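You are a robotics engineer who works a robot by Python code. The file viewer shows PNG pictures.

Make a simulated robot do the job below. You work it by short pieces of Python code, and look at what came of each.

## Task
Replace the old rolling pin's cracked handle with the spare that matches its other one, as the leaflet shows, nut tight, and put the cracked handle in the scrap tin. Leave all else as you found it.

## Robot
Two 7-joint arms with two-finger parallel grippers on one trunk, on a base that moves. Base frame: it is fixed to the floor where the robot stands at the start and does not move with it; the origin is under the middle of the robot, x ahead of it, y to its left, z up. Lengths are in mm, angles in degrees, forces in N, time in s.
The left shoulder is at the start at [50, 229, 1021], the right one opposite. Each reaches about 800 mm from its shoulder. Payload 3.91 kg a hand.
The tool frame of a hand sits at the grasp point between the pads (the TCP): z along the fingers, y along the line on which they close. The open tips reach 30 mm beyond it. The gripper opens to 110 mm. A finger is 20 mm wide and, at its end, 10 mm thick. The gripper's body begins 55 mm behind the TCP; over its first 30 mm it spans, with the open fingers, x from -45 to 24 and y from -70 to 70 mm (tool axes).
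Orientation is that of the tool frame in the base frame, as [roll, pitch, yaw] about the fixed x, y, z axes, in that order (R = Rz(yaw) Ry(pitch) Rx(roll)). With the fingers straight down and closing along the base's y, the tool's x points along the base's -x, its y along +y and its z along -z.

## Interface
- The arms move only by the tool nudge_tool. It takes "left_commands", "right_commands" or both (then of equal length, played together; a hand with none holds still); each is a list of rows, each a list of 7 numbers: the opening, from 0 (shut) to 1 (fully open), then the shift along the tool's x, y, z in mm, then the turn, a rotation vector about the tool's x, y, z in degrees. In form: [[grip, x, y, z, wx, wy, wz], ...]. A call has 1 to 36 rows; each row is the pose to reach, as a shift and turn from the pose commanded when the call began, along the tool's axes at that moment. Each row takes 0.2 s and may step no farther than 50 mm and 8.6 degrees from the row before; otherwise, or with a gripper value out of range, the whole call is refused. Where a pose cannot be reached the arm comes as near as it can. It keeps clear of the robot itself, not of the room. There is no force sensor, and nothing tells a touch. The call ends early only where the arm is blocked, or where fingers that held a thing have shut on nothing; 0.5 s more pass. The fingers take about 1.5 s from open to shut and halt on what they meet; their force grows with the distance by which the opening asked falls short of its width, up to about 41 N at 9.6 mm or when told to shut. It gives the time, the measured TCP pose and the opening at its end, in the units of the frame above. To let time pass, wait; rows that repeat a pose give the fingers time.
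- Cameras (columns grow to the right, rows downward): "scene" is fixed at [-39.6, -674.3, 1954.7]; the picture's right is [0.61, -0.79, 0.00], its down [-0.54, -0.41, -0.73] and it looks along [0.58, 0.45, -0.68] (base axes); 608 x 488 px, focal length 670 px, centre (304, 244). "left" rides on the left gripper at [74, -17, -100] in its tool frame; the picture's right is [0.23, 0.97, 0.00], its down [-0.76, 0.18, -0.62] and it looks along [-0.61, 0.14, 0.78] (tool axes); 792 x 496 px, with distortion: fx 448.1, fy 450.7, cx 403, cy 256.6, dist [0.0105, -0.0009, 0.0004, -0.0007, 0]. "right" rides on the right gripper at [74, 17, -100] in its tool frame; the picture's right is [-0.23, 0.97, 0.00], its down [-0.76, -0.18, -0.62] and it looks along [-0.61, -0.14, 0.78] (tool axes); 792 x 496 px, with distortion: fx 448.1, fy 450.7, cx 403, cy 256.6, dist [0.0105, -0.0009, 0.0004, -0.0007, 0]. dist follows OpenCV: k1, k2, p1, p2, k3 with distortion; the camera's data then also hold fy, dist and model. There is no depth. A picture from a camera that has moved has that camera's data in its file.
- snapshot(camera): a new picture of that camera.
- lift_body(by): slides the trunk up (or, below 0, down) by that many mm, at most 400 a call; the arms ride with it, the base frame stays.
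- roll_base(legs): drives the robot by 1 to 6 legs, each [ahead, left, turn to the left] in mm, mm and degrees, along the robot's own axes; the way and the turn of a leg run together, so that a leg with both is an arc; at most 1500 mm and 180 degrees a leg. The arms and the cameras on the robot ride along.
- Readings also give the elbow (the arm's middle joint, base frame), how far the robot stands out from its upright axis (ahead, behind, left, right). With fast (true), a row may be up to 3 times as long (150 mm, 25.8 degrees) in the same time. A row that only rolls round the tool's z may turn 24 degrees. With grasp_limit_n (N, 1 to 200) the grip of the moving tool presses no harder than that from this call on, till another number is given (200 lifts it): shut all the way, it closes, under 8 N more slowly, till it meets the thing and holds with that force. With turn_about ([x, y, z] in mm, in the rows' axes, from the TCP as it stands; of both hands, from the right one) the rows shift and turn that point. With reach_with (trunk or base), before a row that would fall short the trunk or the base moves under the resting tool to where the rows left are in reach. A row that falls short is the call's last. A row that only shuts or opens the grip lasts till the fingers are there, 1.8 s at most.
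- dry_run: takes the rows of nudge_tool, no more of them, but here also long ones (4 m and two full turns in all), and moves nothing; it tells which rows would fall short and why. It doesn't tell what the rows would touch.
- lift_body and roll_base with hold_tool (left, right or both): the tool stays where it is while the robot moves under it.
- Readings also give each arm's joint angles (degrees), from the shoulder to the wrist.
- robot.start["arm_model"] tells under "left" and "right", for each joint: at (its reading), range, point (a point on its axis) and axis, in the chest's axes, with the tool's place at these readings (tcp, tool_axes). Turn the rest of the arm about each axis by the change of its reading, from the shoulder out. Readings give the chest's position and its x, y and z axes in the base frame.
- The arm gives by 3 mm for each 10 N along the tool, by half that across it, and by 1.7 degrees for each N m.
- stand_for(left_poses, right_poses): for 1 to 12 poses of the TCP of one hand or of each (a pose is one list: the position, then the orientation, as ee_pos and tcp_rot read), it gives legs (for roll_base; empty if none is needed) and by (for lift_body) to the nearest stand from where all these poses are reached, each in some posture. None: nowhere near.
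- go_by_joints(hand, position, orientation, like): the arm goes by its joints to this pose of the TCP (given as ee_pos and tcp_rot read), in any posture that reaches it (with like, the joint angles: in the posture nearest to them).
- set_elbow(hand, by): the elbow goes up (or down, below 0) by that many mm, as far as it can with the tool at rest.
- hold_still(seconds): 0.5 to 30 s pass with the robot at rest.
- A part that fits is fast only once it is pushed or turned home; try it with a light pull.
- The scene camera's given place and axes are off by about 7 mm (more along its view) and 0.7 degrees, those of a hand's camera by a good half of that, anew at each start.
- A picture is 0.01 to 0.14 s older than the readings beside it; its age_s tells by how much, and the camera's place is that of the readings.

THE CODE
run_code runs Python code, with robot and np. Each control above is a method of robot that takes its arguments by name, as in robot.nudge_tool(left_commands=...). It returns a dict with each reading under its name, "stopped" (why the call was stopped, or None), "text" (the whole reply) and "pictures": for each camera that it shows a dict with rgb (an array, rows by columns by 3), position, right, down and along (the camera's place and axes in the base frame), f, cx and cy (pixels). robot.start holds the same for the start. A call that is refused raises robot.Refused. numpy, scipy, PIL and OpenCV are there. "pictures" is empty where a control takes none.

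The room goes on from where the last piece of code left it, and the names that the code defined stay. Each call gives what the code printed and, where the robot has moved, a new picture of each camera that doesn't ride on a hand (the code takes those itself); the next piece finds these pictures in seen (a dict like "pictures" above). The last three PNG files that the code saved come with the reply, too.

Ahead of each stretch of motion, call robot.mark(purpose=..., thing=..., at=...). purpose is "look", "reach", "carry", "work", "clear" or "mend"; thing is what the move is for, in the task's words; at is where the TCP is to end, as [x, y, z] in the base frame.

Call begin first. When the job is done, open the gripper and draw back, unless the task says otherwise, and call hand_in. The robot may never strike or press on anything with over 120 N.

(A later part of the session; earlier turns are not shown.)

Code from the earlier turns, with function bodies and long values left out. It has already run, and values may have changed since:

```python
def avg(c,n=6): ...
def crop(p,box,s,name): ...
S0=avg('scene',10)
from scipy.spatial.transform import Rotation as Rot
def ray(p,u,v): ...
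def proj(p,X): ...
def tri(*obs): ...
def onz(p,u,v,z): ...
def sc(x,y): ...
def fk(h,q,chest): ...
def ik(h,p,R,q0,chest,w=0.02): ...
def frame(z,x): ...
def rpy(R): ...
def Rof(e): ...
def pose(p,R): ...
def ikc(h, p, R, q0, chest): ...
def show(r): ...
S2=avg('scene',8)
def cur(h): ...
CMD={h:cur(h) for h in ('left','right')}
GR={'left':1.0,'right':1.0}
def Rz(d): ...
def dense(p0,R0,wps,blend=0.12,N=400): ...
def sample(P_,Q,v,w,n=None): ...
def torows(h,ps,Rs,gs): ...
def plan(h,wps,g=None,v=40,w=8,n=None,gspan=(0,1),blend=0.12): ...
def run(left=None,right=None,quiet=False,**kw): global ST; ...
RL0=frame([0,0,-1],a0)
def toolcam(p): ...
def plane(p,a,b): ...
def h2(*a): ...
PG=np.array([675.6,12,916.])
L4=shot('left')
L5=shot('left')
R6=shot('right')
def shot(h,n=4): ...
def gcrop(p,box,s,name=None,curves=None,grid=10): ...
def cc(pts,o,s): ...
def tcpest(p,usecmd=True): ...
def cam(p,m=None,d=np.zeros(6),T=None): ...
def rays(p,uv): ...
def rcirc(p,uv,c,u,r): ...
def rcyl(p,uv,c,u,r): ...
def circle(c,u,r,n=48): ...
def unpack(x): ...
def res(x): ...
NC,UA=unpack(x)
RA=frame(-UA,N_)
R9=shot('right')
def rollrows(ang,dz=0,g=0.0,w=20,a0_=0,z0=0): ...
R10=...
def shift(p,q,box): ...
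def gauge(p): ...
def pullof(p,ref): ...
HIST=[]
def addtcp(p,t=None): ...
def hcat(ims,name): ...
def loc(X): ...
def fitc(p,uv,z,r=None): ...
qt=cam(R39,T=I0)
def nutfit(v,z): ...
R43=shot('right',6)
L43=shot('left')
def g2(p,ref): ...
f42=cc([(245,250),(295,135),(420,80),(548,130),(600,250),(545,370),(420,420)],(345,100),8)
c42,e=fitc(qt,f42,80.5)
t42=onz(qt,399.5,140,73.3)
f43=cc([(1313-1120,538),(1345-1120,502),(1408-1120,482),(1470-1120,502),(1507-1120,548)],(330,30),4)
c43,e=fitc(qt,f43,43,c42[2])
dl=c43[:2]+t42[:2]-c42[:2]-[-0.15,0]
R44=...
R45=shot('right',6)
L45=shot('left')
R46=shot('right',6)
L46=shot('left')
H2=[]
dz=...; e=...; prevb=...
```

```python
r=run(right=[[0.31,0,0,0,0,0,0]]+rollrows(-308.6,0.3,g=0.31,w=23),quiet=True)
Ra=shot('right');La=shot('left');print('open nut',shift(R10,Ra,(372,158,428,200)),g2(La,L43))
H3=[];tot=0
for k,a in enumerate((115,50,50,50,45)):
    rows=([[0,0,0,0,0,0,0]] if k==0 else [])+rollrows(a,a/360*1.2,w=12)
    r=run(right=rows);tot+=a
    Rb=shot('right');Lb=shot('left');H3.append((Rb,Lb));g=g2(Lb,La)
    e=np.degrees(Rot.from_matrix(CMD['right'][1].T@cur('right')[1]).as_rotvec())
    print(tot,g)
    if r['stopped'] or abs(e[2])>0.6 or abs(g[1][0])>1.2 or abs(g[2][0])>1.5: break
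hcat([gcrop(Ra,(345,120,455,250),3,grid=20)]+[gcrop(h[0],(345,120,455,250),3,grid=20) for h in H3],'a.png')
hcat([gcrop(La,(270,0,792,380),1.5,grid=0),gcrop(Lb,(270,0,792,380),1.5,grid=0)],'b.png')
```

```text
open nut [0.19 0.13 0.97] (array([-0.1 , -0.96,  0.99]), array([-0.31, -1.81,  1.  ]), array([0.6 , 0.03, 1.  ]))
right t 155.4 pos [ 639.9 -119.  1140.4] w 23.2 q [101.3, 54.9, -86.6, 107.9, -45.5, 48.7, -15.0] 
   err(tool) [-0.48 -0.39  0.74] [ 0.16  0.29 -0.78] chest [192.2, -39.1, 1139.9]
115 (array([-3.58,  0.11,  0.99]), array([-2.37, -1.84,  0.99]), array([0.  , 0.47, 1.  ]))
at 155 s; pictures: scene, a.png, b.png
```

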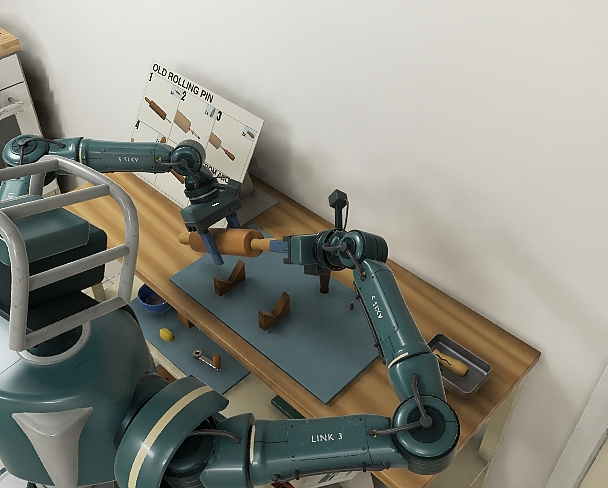

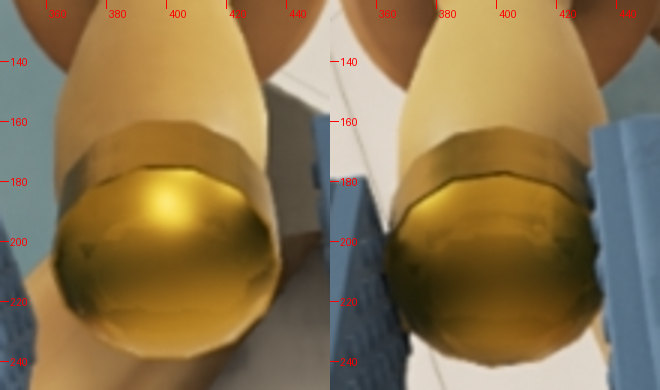

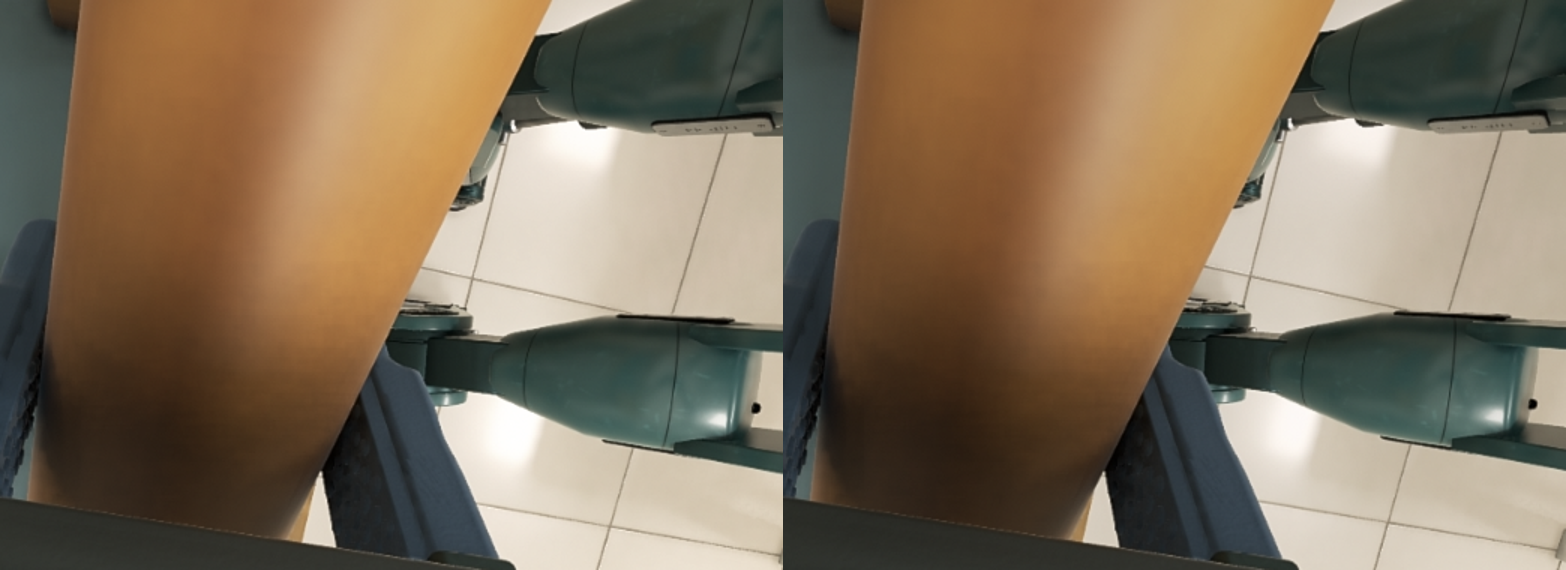

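```python
r=run(right=rollrows(19,0,w=6))
R50=shot('right',6);L50=shot('left');print(g2(L50,La))
def verts(ph,z=21.2,c=(0,0)):
    a=np.radians(ph+np.arange(14)*360/14);return proj(qt,np.stack([c[0]+12.4*np.cos(a),c[1]+12.4*np.sin(a),np.full(14,z)],1))
hcat([gcrop(Rb,(355,155,445,248),8,curves=[(verts(-12),'red')],grid=10),gcrop(R50,(355,155,445,248),8,curves=[(verts(-31),'red')],grid=10)],'a.png')
```

```text
right t 157.1 pos [ 639.  -119.3 1141.8] w 23.4 q [104.2, 54.8, -89.9, 108.0, -43.8, 47.9, 3.7] 
   err(tool) [-0.47 -1.54 -0.31] [-0.23  0.02 -0.16] chest [192.1, -39.0, 1140.0]
(array([0.33, 1.85, 0.98]), array([1.38, 2.21, 1.  ]), array([-0.12, -0.25,  1.  ]))
at 157 s; pictures: scene, a.png
```

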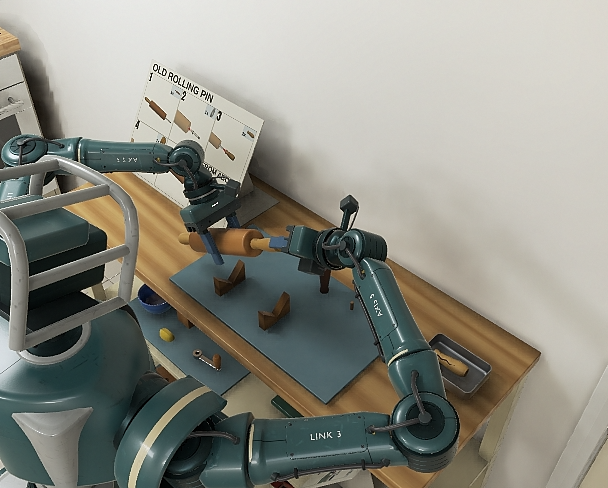

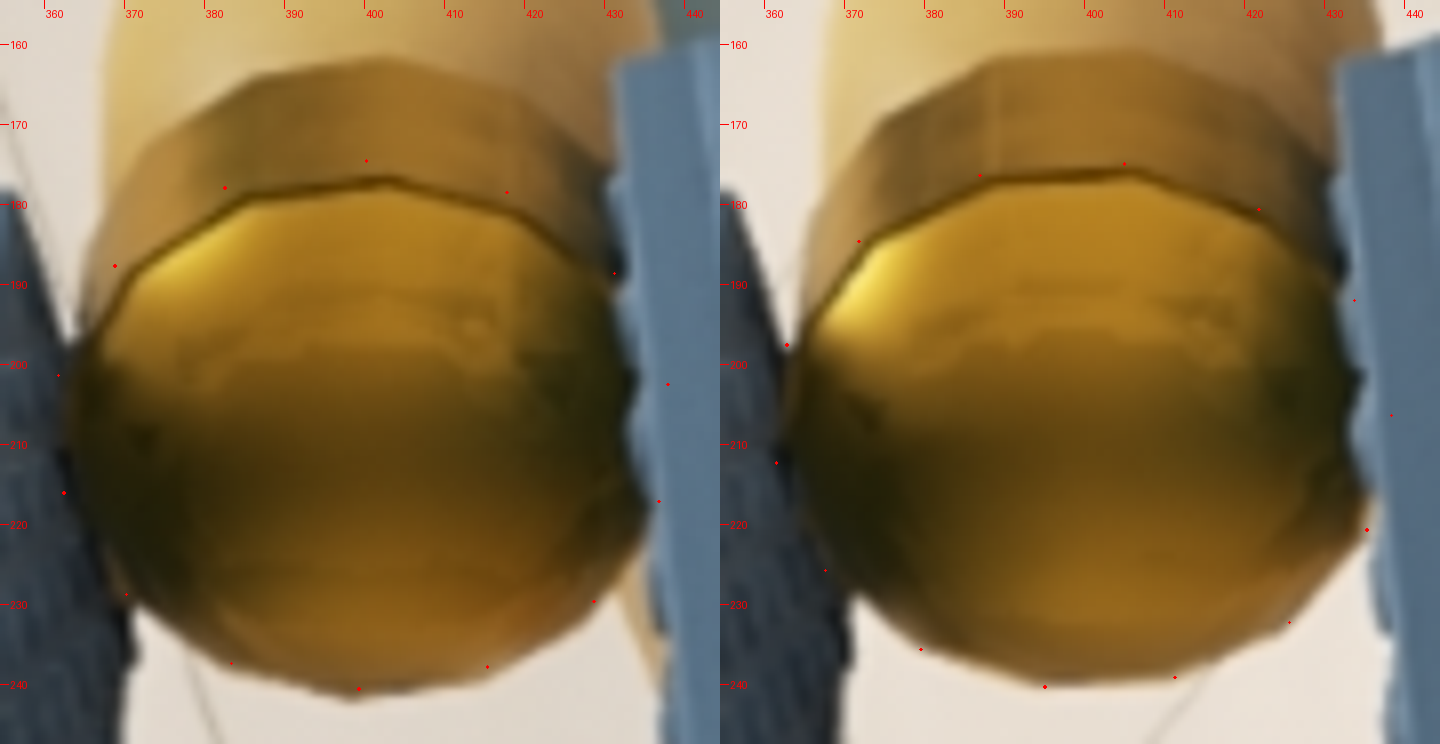

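```python
r=run(right=rollrows(12,0,w=6))
R51=shot('right',6);L51=shot('left');print(g2(L51,La))
hcat([gcrop(R50,(355,155,445,248),8,curves=[(verts(-29.5),'red')],grid=10),gcrop(R51,(355,155,445,248),8,curves=[(verts(-41.5),'red'),(verts(-29.5),'cyan')],grid=10)],'a.png')
```

```text
right t 158.5 pos [ 639.  -119.5 1141.6] w 23.4 q [105.6, 54.9, -91.7, 107.9, -42.5, 47.4, 14.3] 
   err(tool) [-0.91 -1.16 -0.38] [ 0.   -0.04 -0.54] chest [192.1, -39.1, 1139.9]
(array([-3.15,  1.63,  0.98]), array([-1.42, -0.21,  0.99]), array([-0.14,  0.44,  1.  ]))
at 158 s; pictures: scene, a.png
```

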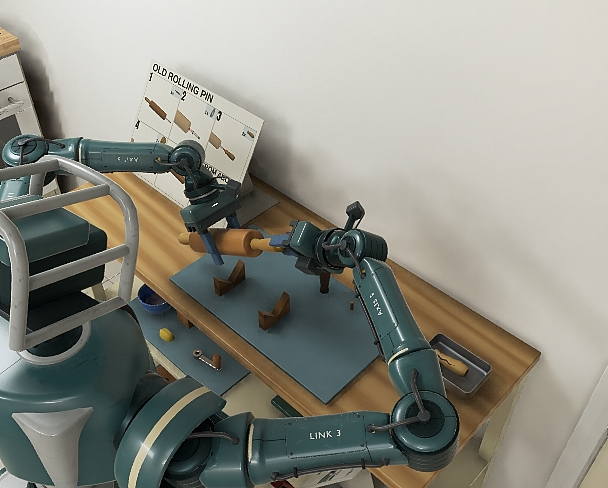

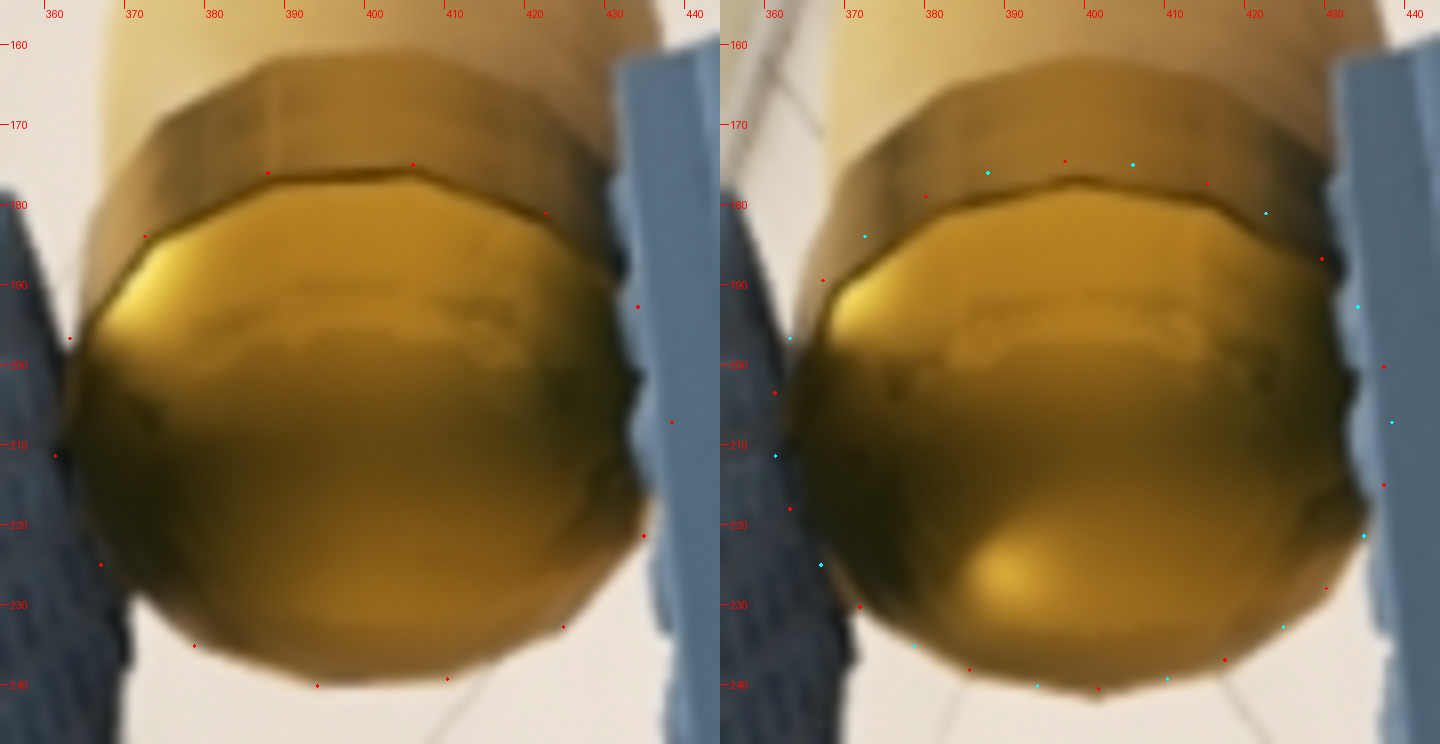

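```python
p0,R_=CMD['right'];PE=p0+UA*150
for rl in (0,30,56.7):
    print(rl,proj(cam(R51,T=(PE,RA@Rz(rl))),[[655,-185,921],[665,-85,921],[697,200,921]]).round(0).tolist())
robot.mark(purpose='clear',thing='nut',at=[float(x) for x in PE])
rows=[[0.45,0,0,0,0,0,0]];GR['right']=0.45
rows+=plan('right',[(PE,RA@Rz(0))],g=1.0,v=28,w=8)
r=run(right=rows)
R52=shot('right',6);L52=shot('left');print(g2(L52,L5))
crop(R52,(0,0,792,496),2,'right.png')
print([onz(cam(R6),*cc(p,(405,60),6),921) for p in ((567,805),(93,898),(415,105))])
```

```text
0 [[477.0, 295.0], [459.0, 201.0], [423.0, -1.0]]
30 [[599.0, 240.0], [541.0, 155.0], [430.0, -15.0]]
56.7 [[701.0, 138.0], [600.0, 77.0], [430.0, -30.0]]
right t 161.4 pos [ 625.  -248.4 1215.7] w 109.8 q [103.6, 67.4, -75.3, 98.8, -36.8, 73.0, -45.1] 
   err(tool) [-0.5  -0.41  0.28] [ 0.13 -0.08  0.14] chest [192.1, -39.1, 1140.0]
(array([-3.06,  5.91,  0.99]), array([-2.08,  1.17,  0.99]), array([ 0.41, -0.35,  1.  ]))
[array([705.14, -51.74, 921.  ]), array([630.44, -43.76, 921.  ]), array([720.45,  87.06, 921.  ])]
at 161 s; pictures: scene, right.png
```

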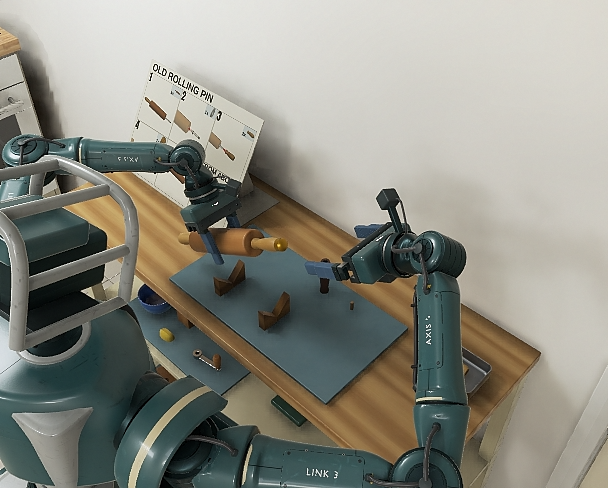

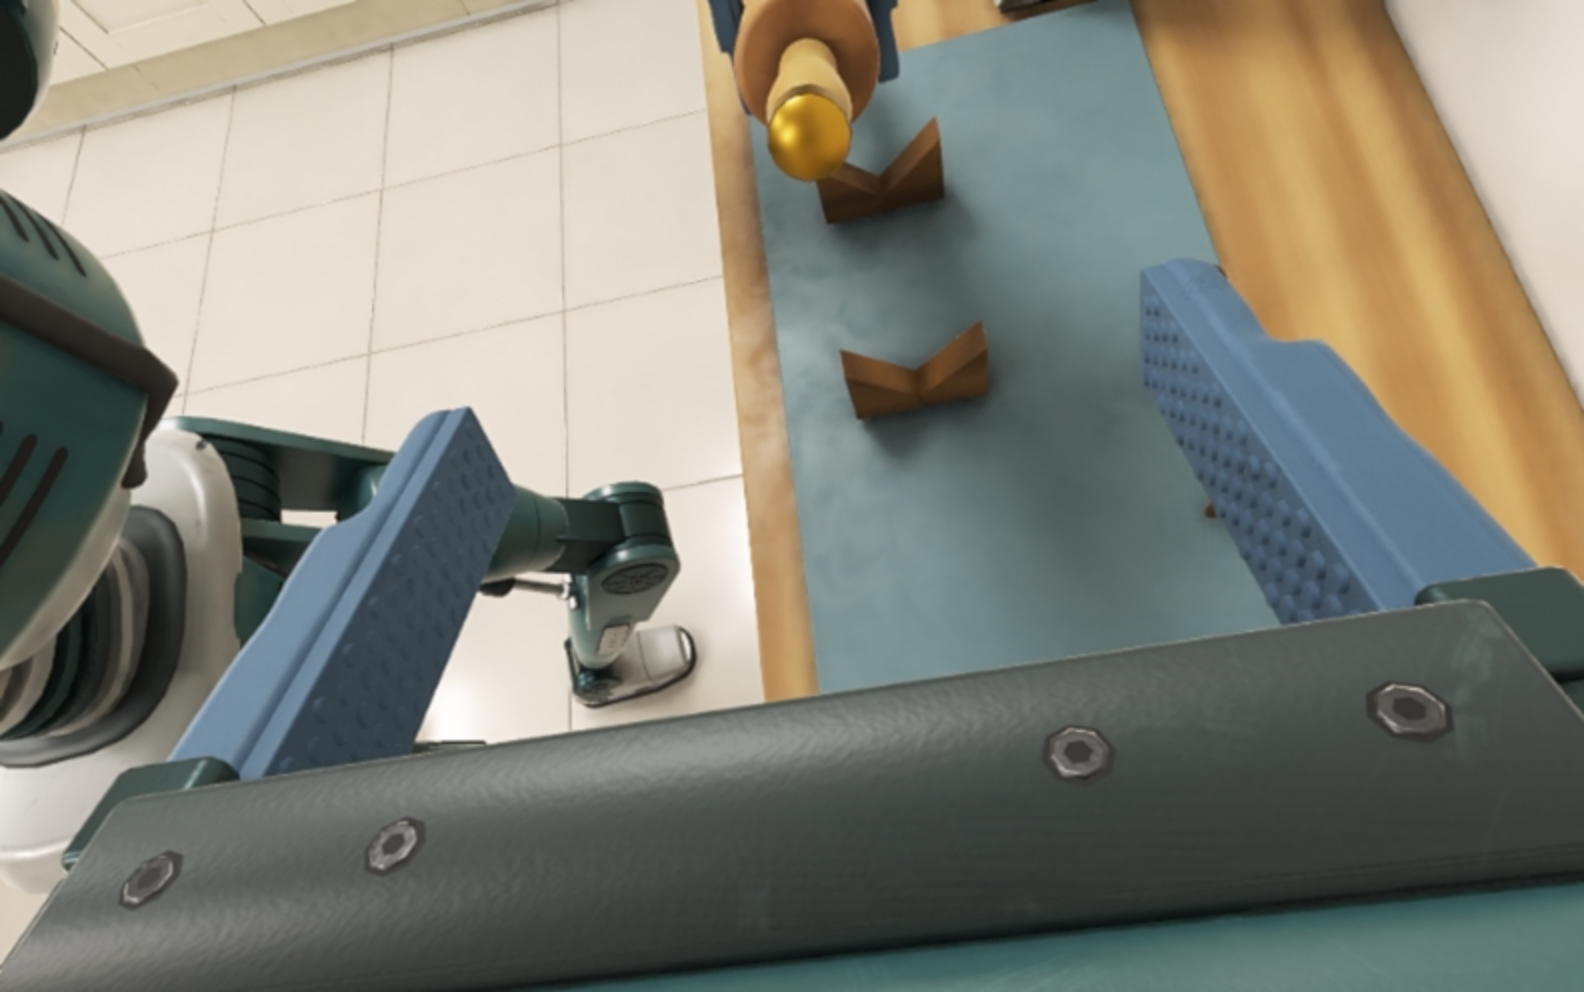

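```python
print([onz(cam(R52),*h2(*p),921) for p in ((982,321),(840,350),(934,117))])
PG2=PG+[1.0,2.0,0]
robot.mark(purpose='carry',thing='old rolling pin',at=[float(x) for x in PG2])
r=run(left=plan('left',[(PG2+[0,0,45],RL0),(PG2+[0,0,8],RL0)],v=20,w=5,blend=0.2))
L53=shot('left');R53=shot('right');crop(R53,(0,0,792,496),2,'right.png')
X=onz(L4,*h2(1286,131),921);print('cradle tip seen now',X,proj(L53,X),shift(L4,L53,(615,25,665,80)))
hcat([gcrop(L4,(270,0,792,380),1.5,grid=0),gcrop(L53,(270,0,792,380),1.5,curves=[(proj(L53,X),'red')],grid=0)],'b.png')
```

```text
[array([707.72, -50.83, 921.  ]), array([632.86, -42.37, 921.  ]), array([721.25,  87.83, 921.  ])]
left t 164.4 pos [676.7  14.9 925.4] w 53.3 q [102.4, 18.0, -111.8, 87.3, -76.9, 73.1, -31.1] 
   err(tool) [-0.91 -0.   -1.4 ] [-0.   -0.1  -0.11] chest [192.1, -39.1, 1140.0]
cradle tip seen now [632.44 -43.24 921.  ] [[634.42  39.52]] [ 1.28 -4.44  0.54]
at 164 s; pictures: scene, right.png, b.png
```

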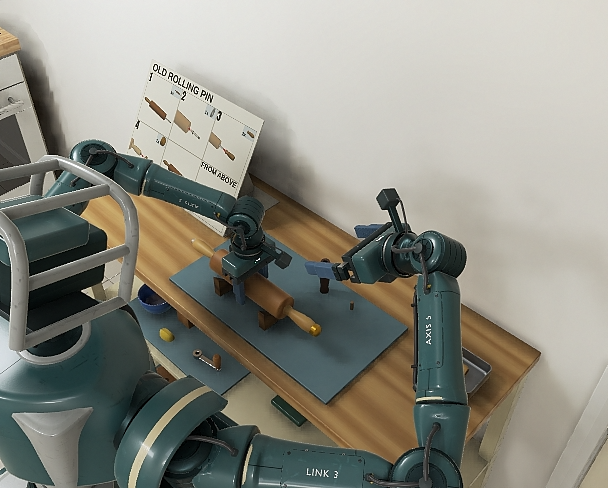

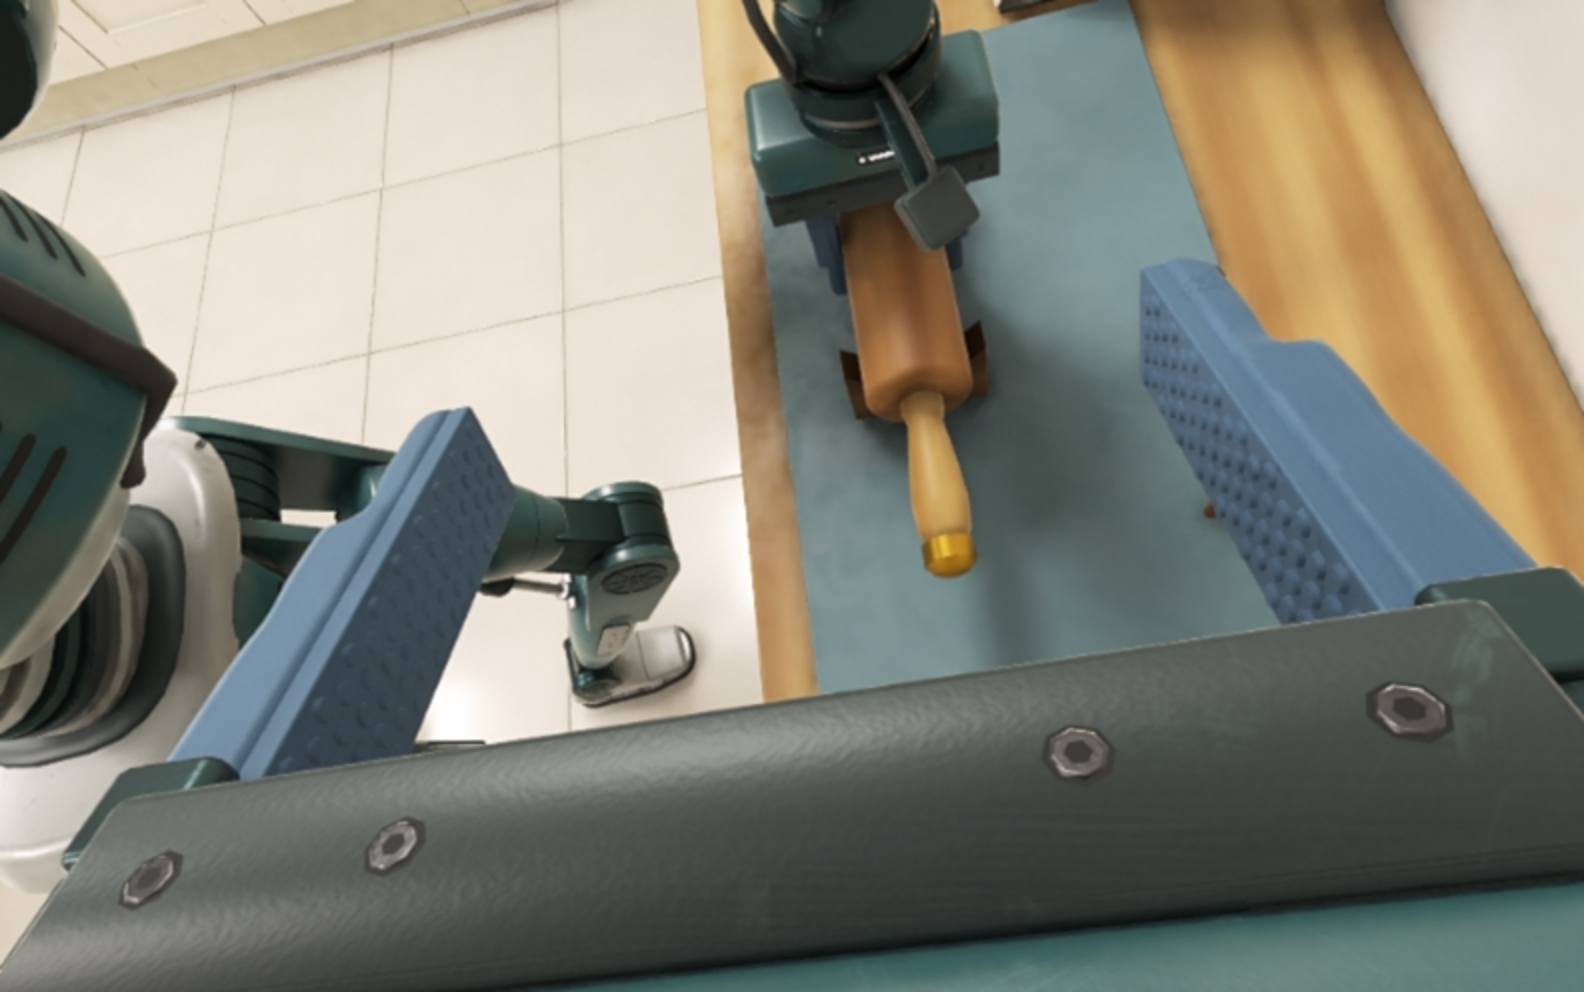

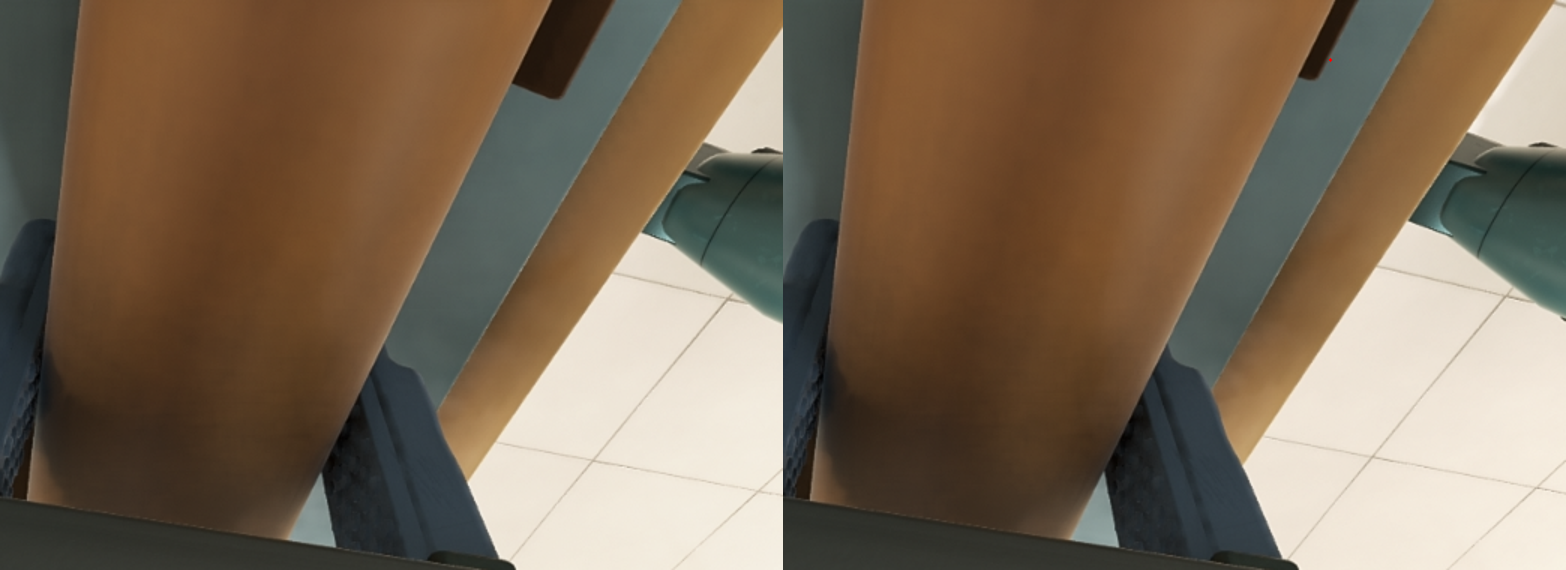

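```python
X2=onz(L53,624.8,52.2,921);dd=(X2-X)-(L53['position']-L4['position']);print(dd)
PF=CMD['left'][0]+np.r_[np.clip(dd[:2],-2,2),-9.5]
r=run(left=plan('left',[(PF,RL0)],v=4))
L54=shot('left');print(shift(L4,L54,(615,25,665,80)),shift(L4,L54,(340,20,520,200)))
robot.mark(purpose='clear',thing='old rolling pin',at=[float(x) for x in PF+[-30,20,190]])
rows=[[0.8,0,0,0,0,0,0]];GR['left']=0.8
rows+=plan('left',[(PF+[0,0,85],RL0),(PF+[-30,20,190],RL0)],g=1.0,v=32,blend=0.2)
r=run(left=rows)
R55=shot('right',6);L55=shot('left',6);S55=shot('scene',8)
gcrop(R55,(380,0,560,310),4,'a.png',grid=0)
hcat([gcrop(S2,(170,215,510,415),2.5,grid=0),gcrop(S55,(170,215,510,415),2.5,grid=0)],'b.png')
crop(L55,(0,0,792,496),1.5,'c.png')
print('pin',shift(S2,S55,(190,238,290,315)),'tin',shift(S0,seen['scene'],(412,330,440,370)),'leaflet',shift(S0,S55,(190,160,235,225)))
```

```text
[-0.34 -0.32 -9.2 ]
left t 165.4 pos [676.9  13.9 915.7] w 53.3 q [101.6, 17.7, -112.2, 87.1, -77.6, 72.3, -30.9] 
   err(tool) [-0.29 -0.61 -1.2 ] [ 0.1  -0.1  -0.11] chest [192.0, -39.1, 1140.1]
[-0.69  1.1   0.99] [0.2  0.46 0.99]
left t 168.2 pos [ 645.1   33.  1105. ] w 109.8 q [119.4, 23.4, -101.7, 89.7, -63.1, 91.0, -32.5] 
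   err(tool) [ 0.8   1.08 -0.5 ] [-0.1   0.1  -0.11] chest [191.1, -39.2, 1141.5]
pin [-0.39 -0.65  0.88] tin [-25.63 -11.19   0.45] leaflet [-35.66   6.7    0.34]
at 168 s; pictures: scene, a.png, b.png, c.png
```

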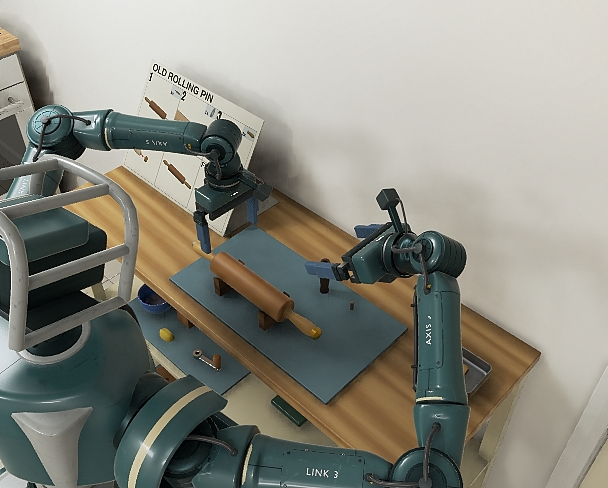

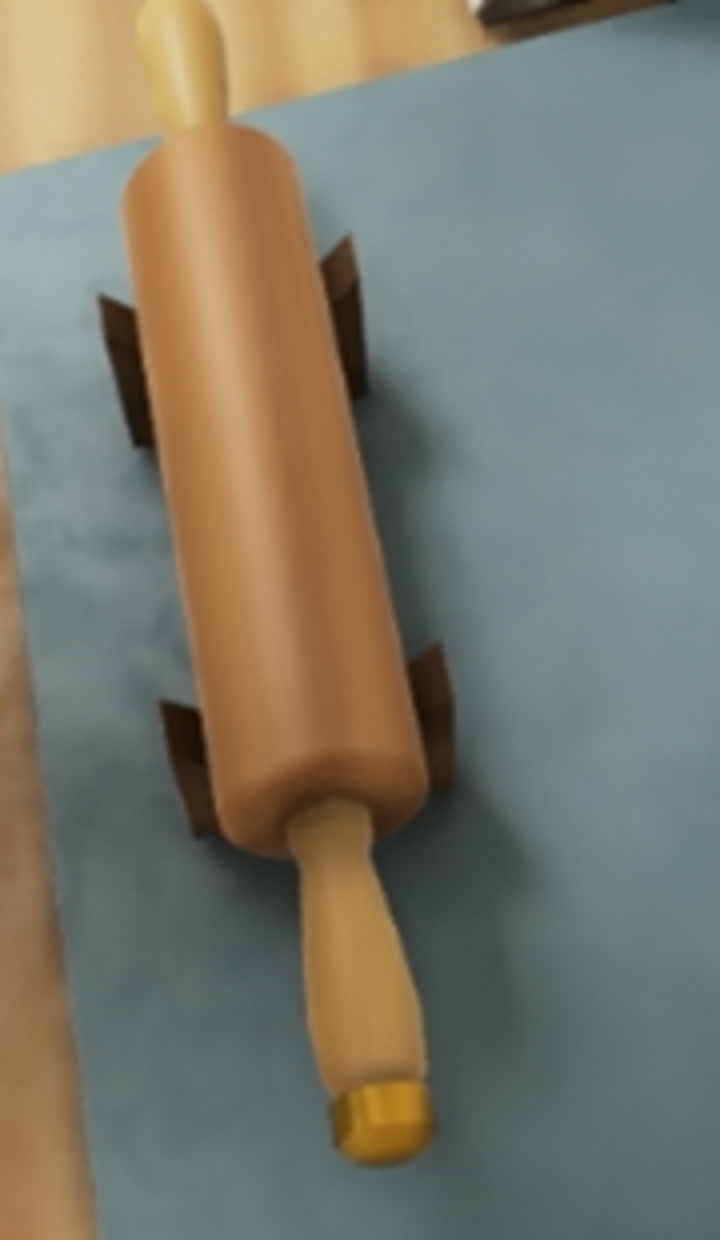

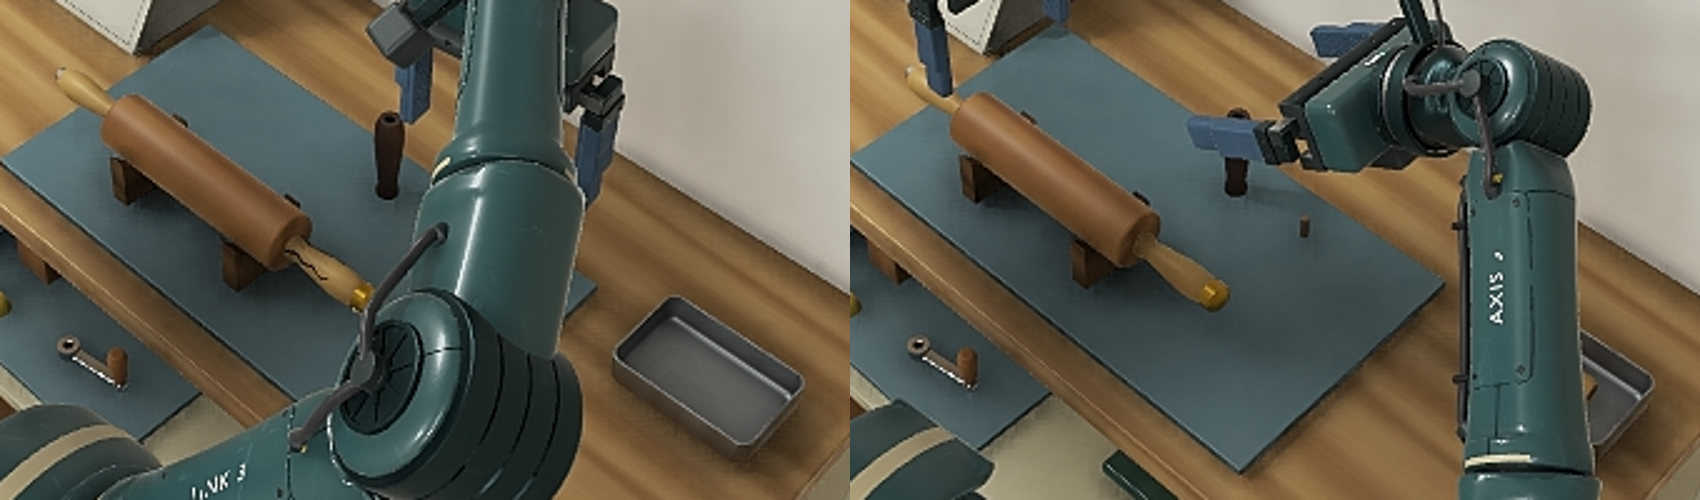

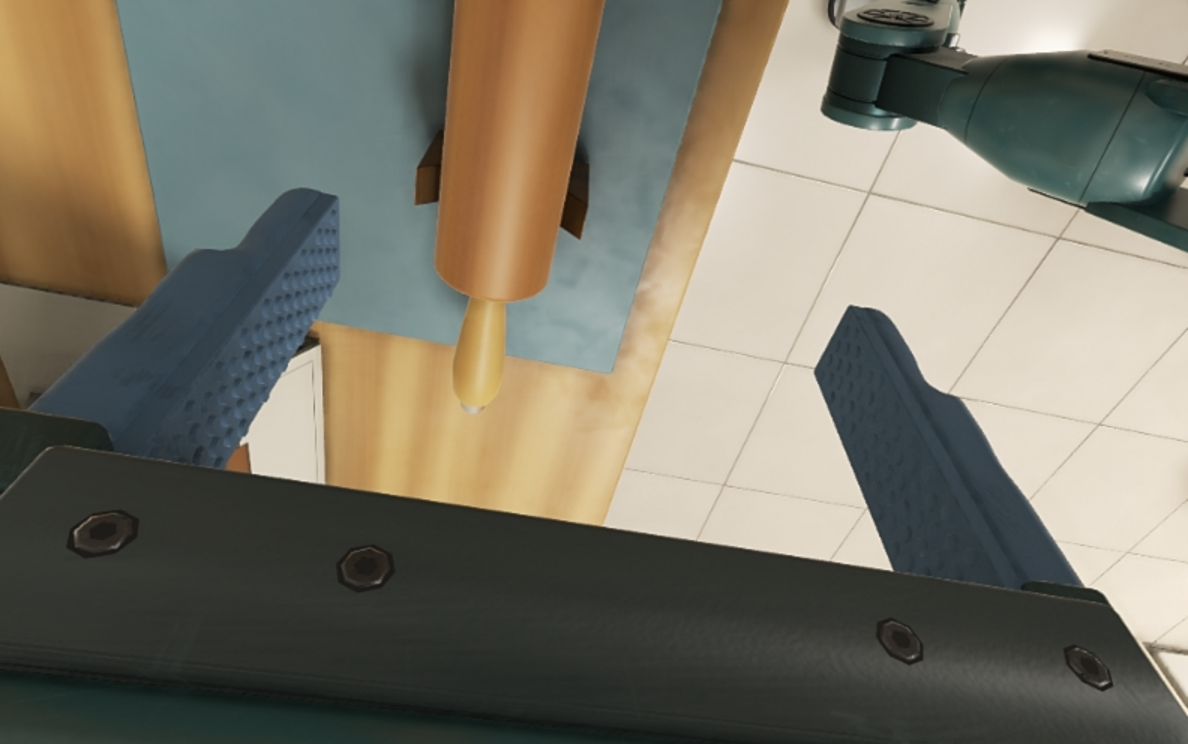

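Request:
hand_in()

```text
Handed in.
```

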